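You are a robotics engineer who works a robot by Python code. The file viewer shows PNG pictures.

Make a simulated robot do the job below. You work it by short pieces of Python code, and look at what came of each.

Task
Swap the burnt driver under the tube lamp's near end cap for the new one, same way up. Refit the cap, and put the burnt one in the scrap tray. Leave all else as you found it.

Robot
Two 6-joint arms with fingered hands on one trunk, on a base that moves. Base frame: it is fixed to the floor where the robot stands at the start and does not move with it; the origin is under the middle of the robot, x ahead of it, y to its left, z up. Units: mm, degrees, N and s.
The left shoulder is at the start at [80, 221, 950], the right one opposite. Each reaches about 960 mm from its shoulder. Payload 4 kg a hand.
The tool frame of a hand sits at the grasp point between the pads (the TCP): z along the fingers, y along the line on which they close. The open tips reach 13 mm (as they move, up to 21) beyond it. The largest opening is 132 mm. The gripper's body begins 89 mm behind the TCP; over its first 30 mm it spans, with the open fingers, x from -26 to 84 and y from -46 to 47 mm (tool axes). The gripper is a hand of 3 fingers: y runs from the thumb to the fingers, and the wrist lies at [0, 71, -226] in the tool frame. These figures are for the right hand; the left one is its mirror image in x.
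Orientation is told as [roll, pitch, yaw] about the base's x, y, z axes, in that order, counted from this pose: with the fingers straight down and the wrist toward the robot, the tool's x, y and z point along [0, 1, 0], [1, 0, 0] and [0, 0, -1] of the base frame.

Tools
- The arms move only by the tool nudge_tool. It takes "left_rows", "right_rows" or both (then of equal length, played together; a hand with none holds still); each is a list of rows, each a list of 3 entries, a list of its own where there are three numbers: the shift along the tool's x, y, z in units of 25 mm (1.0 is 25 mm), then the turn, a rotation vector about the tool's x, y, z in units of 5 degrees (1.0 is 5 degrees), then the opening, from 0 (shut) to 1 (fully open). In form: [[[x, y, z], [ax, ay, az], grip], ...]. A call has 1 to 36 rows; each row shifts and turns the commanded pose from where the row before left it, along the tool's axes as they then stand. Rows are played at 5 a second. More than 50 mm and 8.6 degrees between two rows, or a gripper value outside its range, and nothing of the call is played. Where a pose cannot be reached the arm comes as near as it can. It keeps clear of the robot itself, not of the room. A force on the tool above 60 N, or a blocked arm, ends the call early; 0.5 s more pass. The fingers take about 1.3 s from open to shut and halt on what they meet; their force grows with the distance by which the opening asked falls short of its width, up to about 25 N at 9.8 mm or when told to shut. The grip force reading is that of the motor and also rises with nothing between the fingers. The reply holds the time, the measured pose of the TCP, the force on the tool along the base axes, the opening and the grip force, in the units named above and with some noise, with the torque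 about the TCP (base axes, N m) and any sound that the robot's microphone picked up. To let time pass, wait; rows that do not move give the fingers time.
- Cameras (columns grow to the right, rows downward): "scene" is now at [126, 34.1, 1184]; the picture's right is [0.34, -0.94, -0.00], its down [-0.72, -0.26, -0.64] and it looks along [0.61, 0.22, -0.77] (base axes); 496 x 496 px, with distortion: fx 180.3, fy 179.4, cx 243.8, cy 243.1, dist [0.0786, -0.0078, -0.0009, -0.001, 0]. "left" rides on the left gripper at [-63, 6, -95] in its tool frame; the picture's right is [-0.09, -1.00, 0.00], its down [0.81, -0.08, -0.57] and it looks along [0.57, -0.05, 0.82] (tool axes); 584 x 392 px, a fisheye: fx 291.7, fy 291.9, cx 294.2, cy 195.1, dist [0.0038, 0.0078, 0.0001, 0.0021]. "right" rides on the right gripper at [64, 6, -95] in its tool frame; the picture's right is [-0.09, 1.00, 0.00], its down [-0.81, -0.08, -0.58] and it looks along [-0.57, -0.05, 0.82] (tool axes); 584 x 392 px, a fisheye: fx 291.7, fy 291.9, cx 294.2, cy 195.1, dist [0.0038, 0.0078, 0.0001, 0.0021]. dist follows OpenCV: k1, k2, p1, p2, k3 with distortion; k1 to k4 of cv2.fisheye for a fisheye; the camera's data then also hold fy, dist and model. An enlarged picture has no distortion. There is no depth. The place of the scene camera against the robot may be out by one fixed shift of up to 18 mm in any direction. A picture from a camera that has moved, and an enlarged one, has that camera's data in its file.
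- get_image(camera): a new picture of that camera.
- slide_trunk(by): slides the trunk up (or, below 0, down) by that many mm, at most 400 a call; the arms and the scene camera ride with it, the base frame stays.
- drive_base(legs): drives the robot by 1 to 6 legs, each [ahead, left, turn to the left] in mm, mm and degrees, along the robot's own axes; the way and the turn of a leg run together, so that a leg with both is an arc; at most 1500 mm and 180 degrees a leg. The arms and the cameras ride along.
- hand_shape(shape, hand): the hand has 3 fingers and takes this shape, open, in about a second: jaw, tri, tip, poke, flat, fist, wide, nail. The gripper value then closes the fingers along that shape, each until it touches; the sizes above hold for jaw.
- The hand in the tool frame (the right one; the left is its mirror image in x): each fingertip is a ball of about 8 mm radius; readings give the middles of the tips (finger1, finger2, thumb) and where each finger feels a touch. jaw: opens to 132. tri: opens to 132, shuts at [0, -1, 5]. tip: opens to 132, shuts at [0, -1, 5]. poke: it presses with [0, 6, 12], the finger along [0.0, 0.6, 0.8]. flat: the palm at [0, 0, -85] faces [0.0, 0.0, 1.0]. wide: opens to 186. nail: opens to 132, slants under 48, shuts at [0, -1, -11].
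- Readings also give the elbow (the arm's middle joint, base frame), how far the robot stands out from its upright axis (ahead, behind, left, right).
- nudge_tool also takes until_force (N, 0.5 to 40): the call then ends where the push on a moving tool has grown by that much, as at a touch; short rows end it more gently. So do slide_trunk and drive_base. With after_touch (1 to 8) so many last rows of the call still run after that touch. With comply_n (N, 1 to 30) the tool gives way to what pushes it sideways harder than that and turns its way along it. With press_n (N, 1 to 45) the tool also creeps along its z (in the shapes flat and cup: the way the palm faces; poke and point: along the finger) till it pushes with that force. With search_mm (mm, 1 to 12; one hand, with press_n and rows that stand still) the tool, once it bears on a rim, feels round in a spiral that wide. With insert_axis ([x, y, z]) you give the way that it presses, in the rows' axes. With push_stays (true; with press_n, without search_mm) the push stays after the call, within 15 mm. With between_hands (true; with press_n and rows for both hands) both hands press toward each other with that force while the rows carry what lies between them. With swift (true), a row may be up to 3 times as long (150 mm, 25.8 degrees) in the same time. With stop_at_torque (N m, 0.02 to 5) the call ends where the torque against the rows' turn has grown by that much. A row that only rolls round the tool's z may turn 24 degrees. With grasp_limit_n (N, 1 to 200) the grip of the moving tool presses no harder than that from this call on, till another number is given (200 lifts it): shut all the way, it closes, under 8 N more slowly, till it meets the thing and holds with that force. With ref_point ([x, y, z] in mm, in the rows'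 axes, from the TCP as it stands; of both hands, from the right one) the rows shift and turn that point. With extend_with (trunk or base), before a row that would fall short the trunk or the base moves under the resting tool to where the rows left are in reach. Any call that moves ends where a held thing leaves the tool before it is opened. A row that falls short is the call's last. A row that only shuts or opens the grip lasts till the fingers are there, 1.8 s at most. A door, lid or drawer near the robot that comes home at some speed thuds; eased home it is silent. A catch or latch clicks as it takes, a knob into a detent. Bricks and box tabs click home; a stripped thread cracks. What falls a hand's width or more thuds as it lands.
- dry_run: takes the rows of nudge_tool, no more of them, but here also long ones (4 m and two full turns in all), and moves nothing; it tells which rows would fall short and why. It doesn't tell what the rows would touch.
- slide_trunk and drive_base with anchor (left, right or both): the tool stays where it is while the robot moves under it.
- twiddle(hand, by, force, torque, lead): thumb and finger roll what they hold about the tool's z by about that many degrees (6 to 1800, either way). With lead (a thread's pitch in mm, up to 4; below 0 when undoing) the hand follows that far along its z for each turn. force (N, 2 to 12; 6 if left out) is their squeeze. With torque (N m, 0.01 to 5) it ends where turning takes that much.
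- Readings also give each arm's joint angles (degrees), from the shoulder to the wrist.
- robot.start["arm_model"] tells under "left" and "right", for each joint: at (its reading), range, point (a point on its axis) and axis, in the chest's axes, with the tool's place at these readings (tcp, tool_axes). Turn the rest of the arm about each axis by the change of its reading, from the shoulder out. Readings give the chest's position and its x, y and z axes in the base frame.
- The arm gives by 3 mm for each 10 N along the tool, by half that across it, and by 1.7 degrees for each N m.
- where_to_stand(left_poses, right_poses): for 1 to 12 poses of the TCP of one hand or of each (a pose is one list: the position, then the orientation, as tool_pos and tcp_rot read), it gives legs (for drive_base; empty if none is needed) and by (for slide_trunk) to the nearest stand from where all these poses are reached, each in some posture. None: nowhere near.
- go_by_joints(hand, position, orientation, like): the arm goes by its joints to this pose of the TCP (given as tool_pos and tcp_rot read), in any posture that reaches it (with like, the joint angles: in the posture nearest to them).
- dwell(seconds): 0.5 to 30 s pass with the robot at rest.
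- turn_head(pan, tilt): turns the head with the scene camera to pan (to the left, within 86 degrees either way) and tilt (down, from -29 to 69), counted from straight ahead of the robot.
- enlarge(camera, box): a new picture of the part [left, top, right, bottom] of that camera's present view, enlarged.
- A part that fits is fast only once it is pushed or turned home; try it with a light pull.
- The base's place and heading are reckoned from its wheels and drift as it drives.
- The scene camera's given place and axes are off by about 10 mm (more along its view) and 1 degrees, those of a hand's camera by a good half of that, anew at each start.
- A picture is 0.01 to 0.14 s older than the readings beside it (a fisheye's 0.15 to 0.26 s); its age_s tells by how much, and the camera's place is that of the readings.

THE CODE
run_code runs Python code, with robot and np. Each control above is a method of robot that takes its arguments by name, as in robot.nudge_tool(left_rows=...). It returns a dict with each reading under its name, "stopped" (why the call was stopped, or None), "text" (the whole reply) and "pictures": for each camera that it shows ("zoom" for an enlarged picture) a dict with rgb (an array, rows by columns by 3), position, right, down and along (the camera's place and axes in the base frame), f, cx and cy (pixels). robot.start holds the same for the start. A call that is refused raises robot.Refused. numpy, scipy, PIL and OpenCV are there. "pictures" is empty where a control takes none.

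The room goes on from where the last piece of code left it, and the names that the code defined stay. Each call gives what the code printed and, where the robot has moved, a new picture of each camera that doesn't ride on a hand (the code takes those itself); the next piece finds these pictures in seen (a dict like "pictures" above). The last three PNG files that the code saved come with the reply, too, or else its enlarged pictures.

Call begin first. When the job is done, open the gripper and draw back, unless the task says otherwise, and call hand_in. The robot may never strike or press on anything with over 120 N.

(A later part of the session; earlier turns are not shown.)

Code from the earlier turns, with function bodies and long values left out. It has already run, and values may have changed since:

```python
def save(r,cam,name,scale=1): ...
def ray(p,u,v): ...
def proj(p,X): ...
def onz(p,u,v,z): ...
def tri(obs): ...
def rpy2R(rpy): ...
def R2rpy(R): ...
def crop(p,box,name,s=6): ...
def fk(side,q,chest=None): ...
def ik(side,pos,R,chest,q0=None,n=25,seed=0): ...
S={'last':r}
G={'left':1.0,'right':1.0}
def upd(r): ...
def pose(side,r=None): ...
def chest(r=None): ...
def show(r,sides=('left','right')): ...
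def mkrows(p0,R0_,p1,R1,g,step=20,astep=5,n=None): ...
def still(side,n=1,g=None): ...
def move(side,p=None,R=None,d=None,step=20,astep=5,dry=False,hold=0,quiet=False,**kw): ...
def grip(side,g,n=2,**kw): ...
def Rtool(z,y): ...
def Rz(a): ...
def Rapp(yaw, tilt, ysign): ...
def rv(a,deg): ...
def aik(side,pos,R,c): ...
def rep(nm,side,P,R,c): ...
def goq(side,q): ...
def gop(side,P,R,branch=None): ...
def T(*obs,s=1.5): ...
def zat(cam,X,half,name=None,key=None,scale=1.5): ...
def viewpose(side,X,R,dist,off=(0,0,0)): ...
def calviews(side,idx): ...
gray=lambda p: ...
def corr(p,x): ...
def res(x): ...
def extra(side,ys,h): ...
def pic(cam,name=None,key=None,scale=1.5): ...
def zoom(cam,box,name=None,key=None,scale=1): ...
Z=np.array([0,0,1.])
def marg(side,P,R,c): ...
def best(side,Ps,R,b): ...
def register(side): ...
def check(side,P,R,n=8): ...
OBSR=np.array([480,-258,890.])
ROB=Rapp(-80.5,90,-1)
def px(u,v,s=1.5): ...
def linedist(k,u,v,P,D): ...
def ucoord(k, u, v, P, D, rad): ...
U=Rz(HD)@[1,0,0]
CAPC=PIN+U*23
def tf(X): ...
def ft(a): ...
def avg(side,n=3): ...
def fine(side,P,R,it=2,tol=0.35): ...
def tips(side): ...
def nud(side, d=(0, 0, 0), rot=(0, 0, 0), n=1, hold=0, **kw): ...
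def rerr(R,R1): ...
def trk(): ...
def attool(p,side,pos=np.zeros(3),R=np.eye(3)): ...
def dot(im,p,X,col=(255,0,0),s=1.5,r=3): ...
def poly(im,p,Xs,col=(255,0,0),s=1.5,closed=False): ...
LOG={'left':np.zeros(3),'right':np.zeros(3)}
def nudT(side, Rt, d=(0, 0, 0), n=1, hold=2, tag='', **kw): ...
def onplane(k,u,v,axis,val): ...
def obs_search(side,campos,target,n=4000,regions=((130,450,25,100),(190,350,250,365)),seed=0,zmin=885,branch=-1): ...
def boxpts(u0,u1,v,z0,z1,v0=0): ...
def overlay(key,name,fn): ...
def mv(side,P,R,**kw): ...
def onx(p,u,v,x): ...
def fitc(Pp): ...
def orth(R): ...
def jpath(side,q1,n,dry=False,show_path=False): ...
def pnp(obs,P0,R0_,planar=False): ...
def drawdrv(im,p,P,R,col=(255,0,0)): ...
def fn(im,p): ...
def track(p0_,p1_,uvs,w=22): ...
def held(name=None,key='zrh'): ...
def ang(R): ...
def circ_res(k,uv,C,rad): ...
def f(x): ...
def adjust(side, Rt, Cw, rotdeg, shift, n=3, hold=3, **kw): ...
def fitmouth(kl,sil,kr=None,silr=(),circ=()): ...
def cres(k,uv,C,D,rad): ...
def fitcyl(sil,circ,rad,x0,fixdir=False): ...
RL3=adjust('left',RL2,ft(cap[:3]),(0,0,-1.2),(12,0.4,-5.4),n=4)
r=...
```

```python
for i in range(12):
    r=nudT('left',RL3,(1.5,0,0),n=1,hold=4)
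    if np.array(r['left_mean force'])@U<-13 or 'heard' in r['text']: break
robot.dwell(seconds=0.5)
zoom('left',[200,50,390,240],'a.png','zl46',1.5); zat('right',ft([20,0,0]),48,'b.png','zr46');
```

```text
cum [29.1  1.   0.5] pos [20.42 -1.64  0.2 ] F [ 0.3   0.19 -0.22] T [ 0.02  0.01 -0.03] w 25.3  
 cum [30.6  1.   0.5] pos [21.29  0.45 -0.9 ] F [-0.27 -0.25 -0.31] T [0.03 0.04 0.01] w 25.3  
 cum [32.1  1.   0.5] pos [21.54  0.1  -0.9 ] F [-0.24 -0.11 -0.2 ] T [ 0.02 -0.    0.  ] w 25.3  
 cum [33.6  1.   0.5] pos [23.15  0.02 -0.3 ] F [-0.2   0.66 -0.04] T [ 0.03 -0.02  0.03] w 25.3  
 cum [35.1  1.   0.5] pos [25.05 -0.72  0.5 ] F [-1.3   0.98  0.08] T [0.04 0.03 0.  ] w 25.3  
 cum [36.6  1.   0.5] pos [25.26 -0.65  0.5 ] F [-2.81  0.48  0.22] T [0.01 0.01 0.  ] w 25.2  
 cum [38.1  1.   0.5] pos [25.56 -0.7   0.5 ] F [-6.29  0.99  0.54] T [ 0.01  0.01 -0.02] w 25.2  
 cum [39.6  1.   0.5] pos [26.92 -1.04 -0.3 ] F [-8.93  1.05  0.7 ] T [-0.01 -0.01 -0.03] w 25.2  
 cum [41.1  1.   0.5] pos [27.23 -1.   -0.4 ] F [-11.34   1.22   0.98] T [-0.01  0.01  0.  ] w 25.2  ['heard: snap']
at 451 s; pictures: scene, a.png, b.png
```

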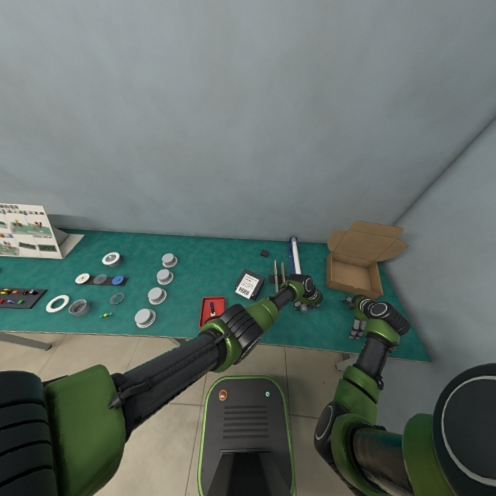

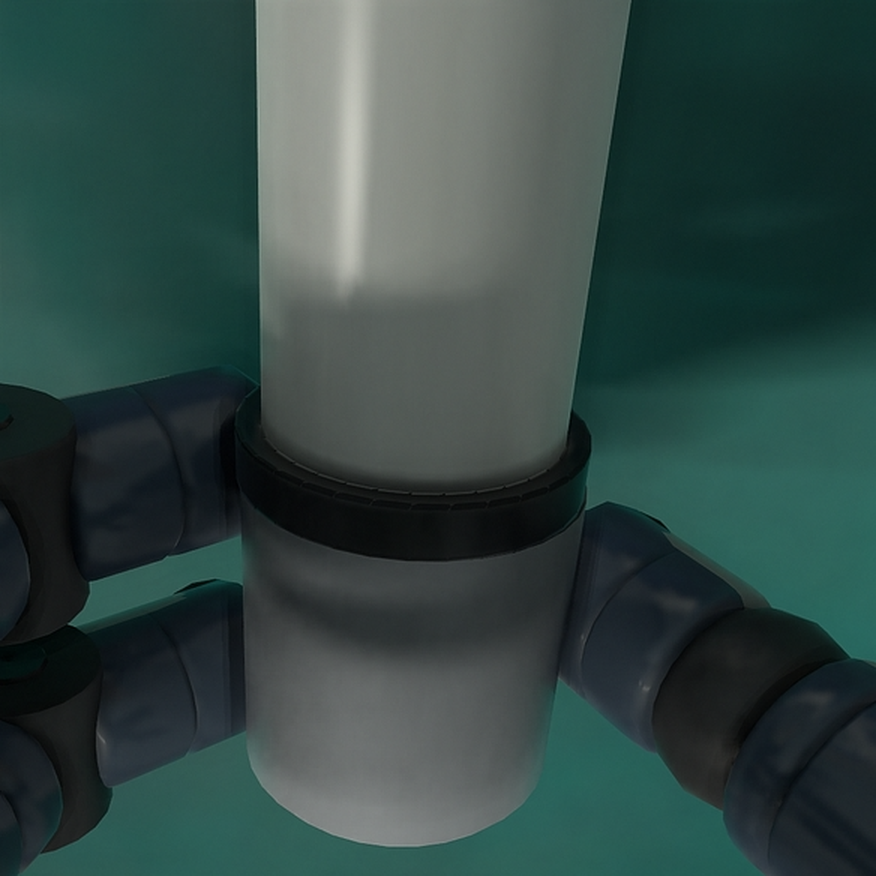

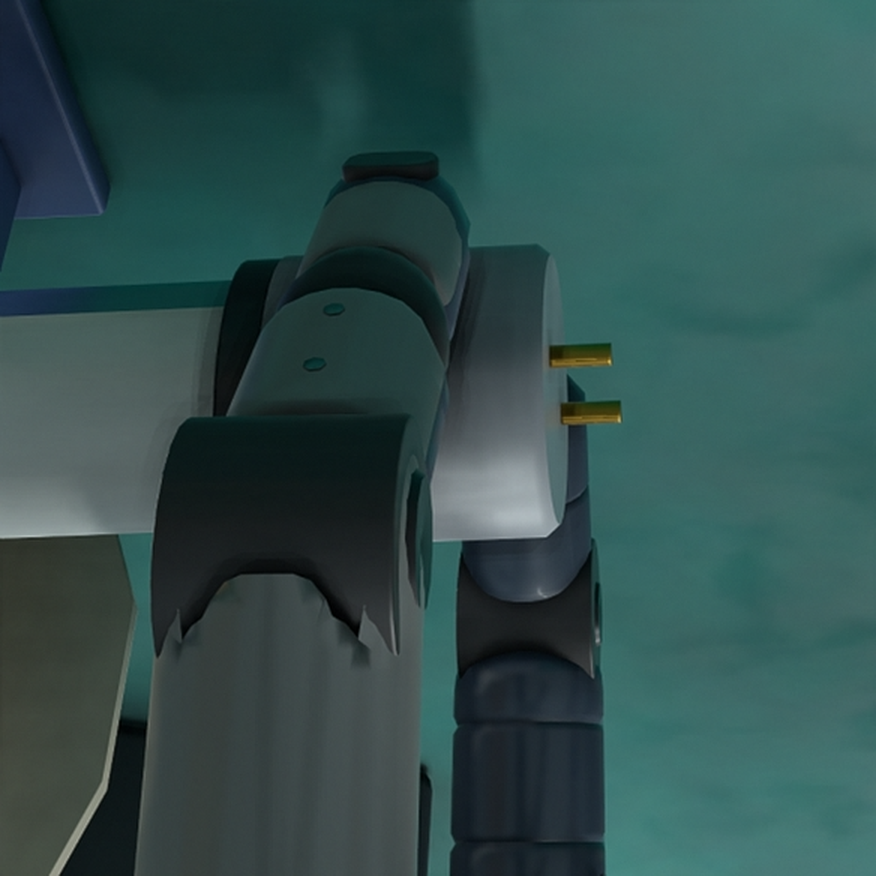

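```python
r=nudT('left',RL3,(-3.5,0,0),n=2,hold=4)
for i in range(5):
    r=nudT('left',RL3,(-1.0,0,0),n=1,hold=5)
    if np.array(r['left_mean force'])@U>1.2 or 'heard' in r['text']: break
robot.dwell(seconds=0.5)
zoom('left',[200,50,390,240],'c.png','zl47',1.5)
if 'heard' not in r['text']:
    r=nudT('left',RL3,(1.2,0,0),n=1,hold=4)
    r=grip('left',40/132,3); r=grip('left',60/132,2)
    r=nudT('left',RL3,(0,0,105),n=10,hold=2)
    robot.dwell(seconds=0.5)
    zat('right',CAPC+U*10,50,'a.png','zr48'); zat('left',CAPC+U*10,50,'b.png','zl48');
```

```text
cum [37.6  1.   0.5] pos [26.6  -0.58 -0.2 ] F [-7.08  0.24  0.75] T [ 0.01  0.03 -0.02] w 25.2  
 cum [36.6  1.   0.5] pos [26.56 -0.78 -0.2 ] F [-5.57  1.49 -0.31] T [-0.01  0.02 -0.04] w 25.2  
 cum [35.6  1.   0.5] pos [25.95  0.34 -0.1 ] F [-3.8   0.15 -0.82] T [ 0.02  0.05 -0.06] w 25.1  
 cum [34.6  1.   0.5] pos [25.7   0.08 -0.3 ] F [-2.11  2.09  0.05] T [ 0.03 -0.02 -0.03] w 25.0  
 cum [33.6  1.   0.5] pos [23.35  0.59  1.7 ] F [ 0.74  0.55 -0.35] T [-0.02 -0.02 -0.03] w 25.0  
 cum [32.6  1.   0.5] pos [23.92 -1.94  0.4 ] F [ 1.68  0.75 -0.43] T [ 0.01  0.03 -0.04] w 24.7  
 cum [33.8  1.   0.5] pos [24.02 -1.96  0.7 ] F [ 0.8   0.18 -0.91] T [-0.   -0.01  0.  ] w 24.7  
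t 462.8 stopped: None base [-20.3, 69.3, 14.9] chest [-17.6, 65.9, 1496.6]
  left [479.6, -86.3, 849.7] [0.2, -0.6, 98.9] F [0.8, 0.3, -0.8] T [0.02, -0.01, 0.01] w 40.6 gf 0.1 q [-49.3, 35.6, 0.0, 37.3, 37.3, -50.1, 114.6] elb [207.4, 160.8, 1209.3]
   > left_mean force: [-0.03, 0.41, -0.35]
   > right_mean force: [0.1, 0.08, -0.16]
   > left joints allow a turn about the tool's z of: [20.0, -30.0]
t 463.8 stopped: None base [-20.3, 69.3, 14.9] chest [-17.6, 65.9, 1496.6]
  left [479.6, -86.3, 849.7] [0.2, -0.6, 98.9] F [-0.4, -0.5, 0.5] T [0.0, 0.0, 0.01] w 59.4 gf 0.2 q [-49.3, 35.6, 0.0, 37.3, 37.3, -50.1, 114.6] elb [207.4, 160.8, 1209.3]
   > left_mean force: [-0.01, 0.0, -0.06]
   > right_mean force: [0.05, -0.07, 0.2]
   > left joints allow a turn about the tool's z of: [20.0, -30.0]
 cum [ 33.8   1.  105.5] pos [ 22.82   0.48 106.3 ] F [-0.11  0.24 -0.06] T [0.01 0.01 0.02] w 59.4
at 467 s; pictures: scene, c.png, a.png, b.png
```

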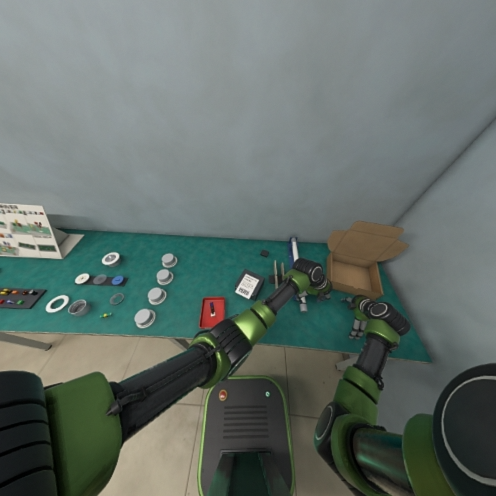

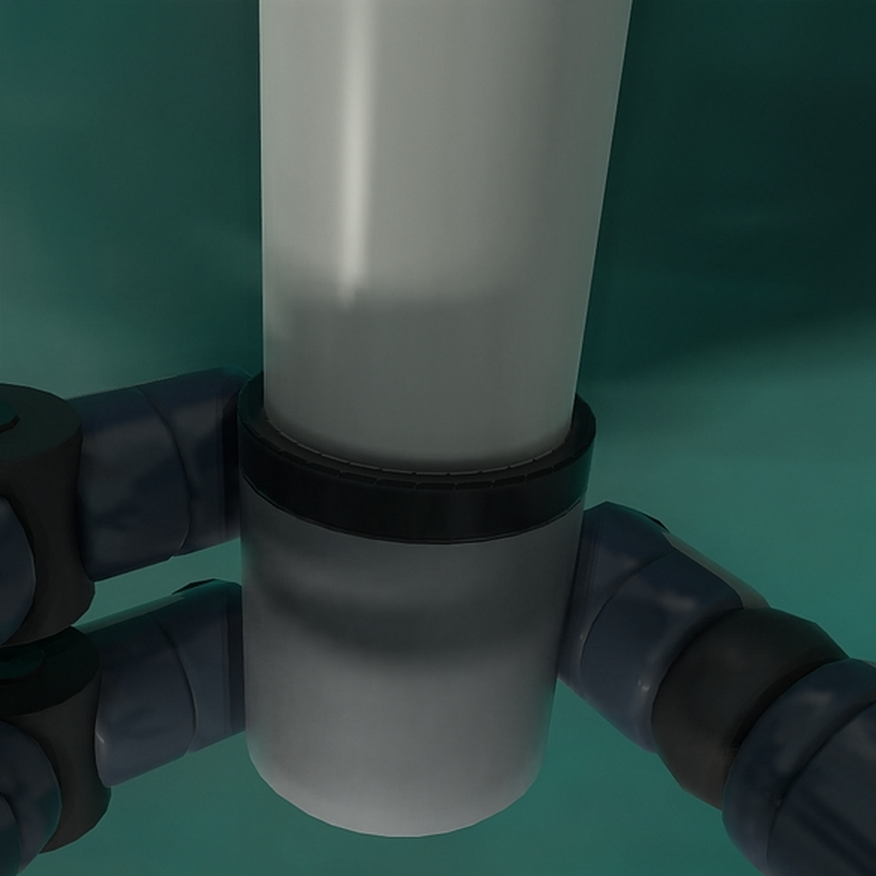

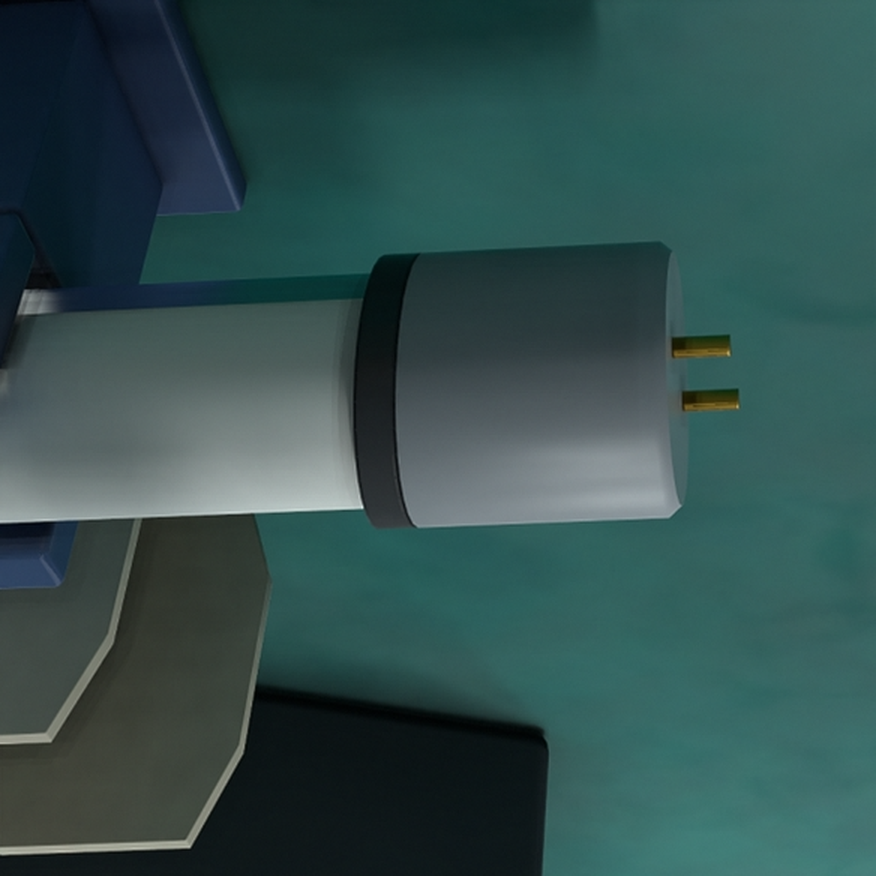

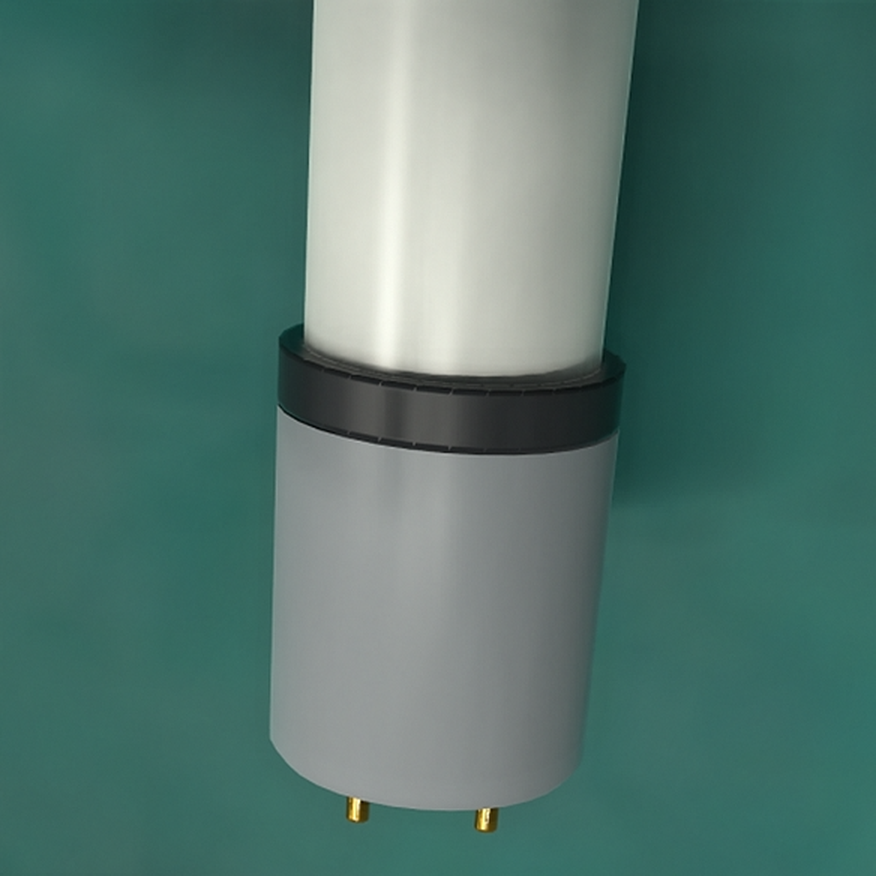

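```python
print('pins',tf(T(('zr48',730,346),('zl48',486,830))[0]),tf(T(('zr48',738,399),('zl48',357,820))[0]))
G['left']=1.0
mv('left',[450,330,1120],Rapp(10,55,1),quiet=True,step=25)
mv('right',OBSR+Z*130,ROB,quiet=True)
r=mv('right',[500,-170,1130],Rapp(5,55,-1),step=25,hold=2)
robot.dwell(seconds=1)
pic('right','a.png','rF'); pic('left','b.png','lF')
p=pic('scene'); zoom('scene',[180,190,400,350],'c.png',scale=2)
print(S['last']['left_grip_width'],S['last']['right_grip_width'])
```

```text
pins [-0.49 -6.77  0.46] [-0.52  5.99  0.12]
t 477.4 stopped: None base [-20.3, 69.3, 14.9] chest [-17.5, 67.1, 1496.9]
  right [499.6, -170.4, 1131.1] [35.1, 0.0, -85.1] F [0.0, 0.3, 0.3] T [-0.02, 0.0, -0.02] w 131.5 gf 0.0 q [40.9, -4.7, 0.0, 136.0, 57.1, -112.0, 78.3] elb [120.0, -129.3, 1118.9]
   > left_mean force: [0.22, -0.33, 0.56]
   > right_mean force: [-0.22, 0.03, 0.01]
   > right joints allow a turn about the tool's z of: [100.0, 0.0]
131.8 131.5
at 478 s; pictures: scene, a.png, b.png, c.png
```

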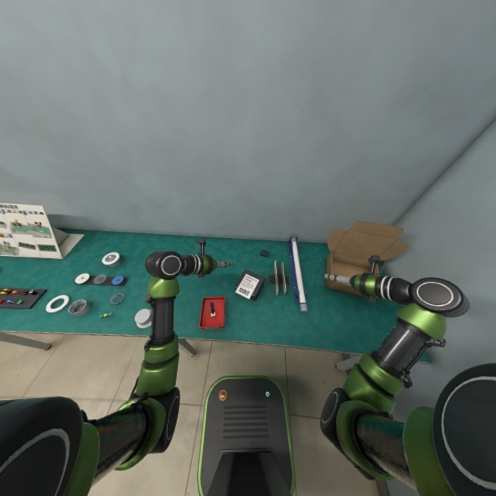

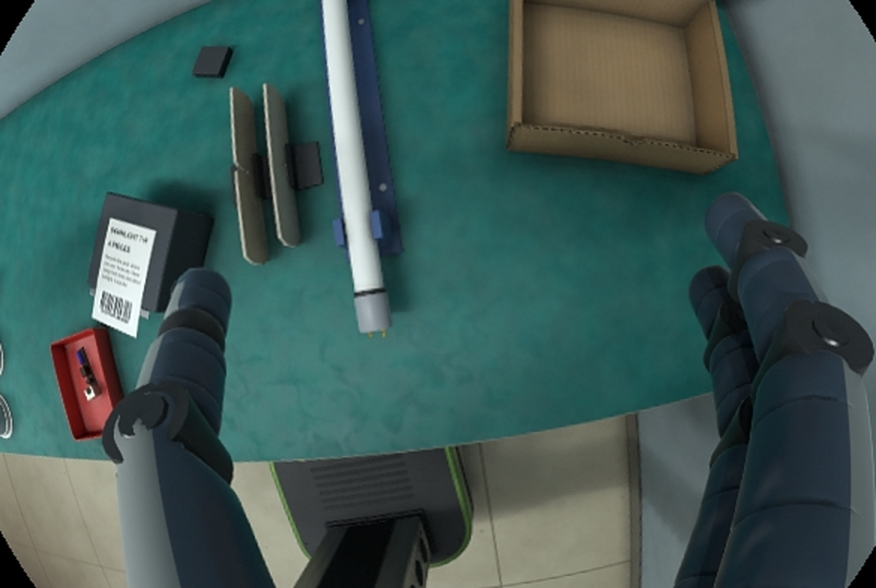

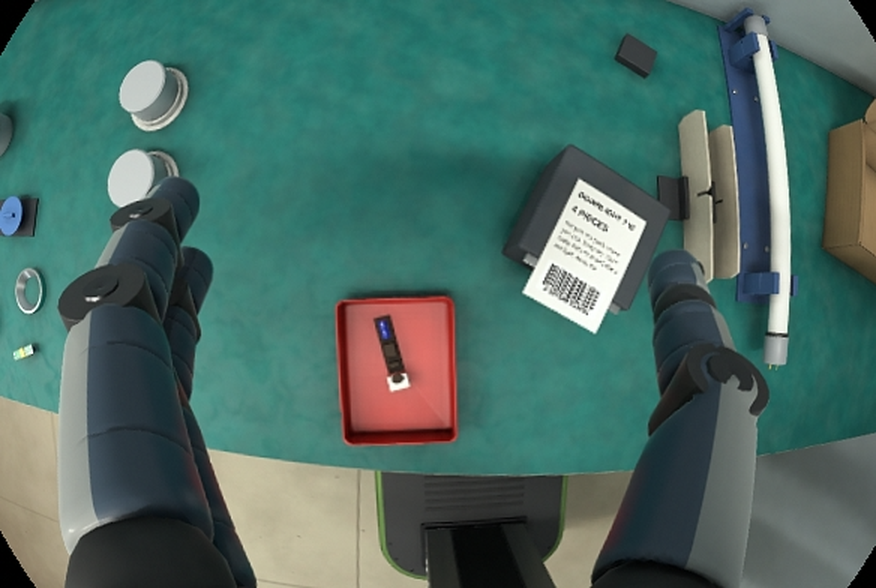

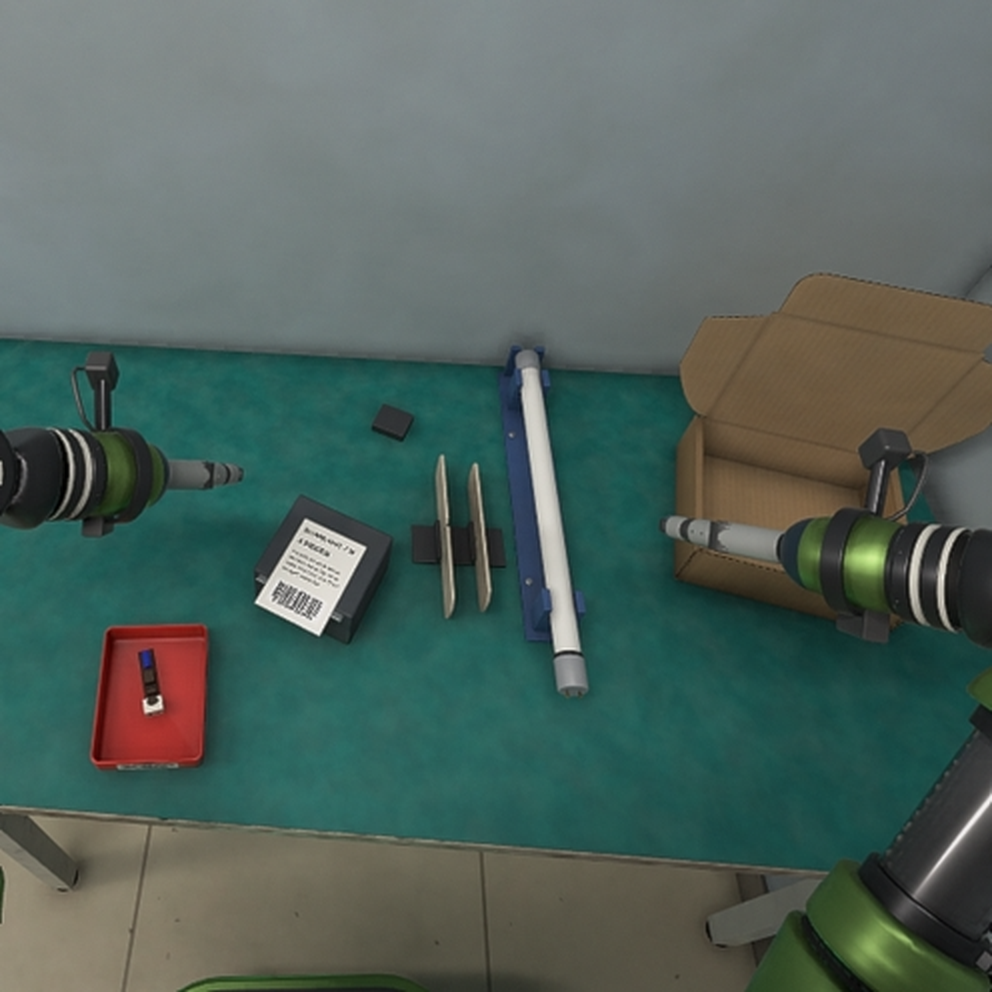

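Request:
hand_in()

```text
Handed in.
```

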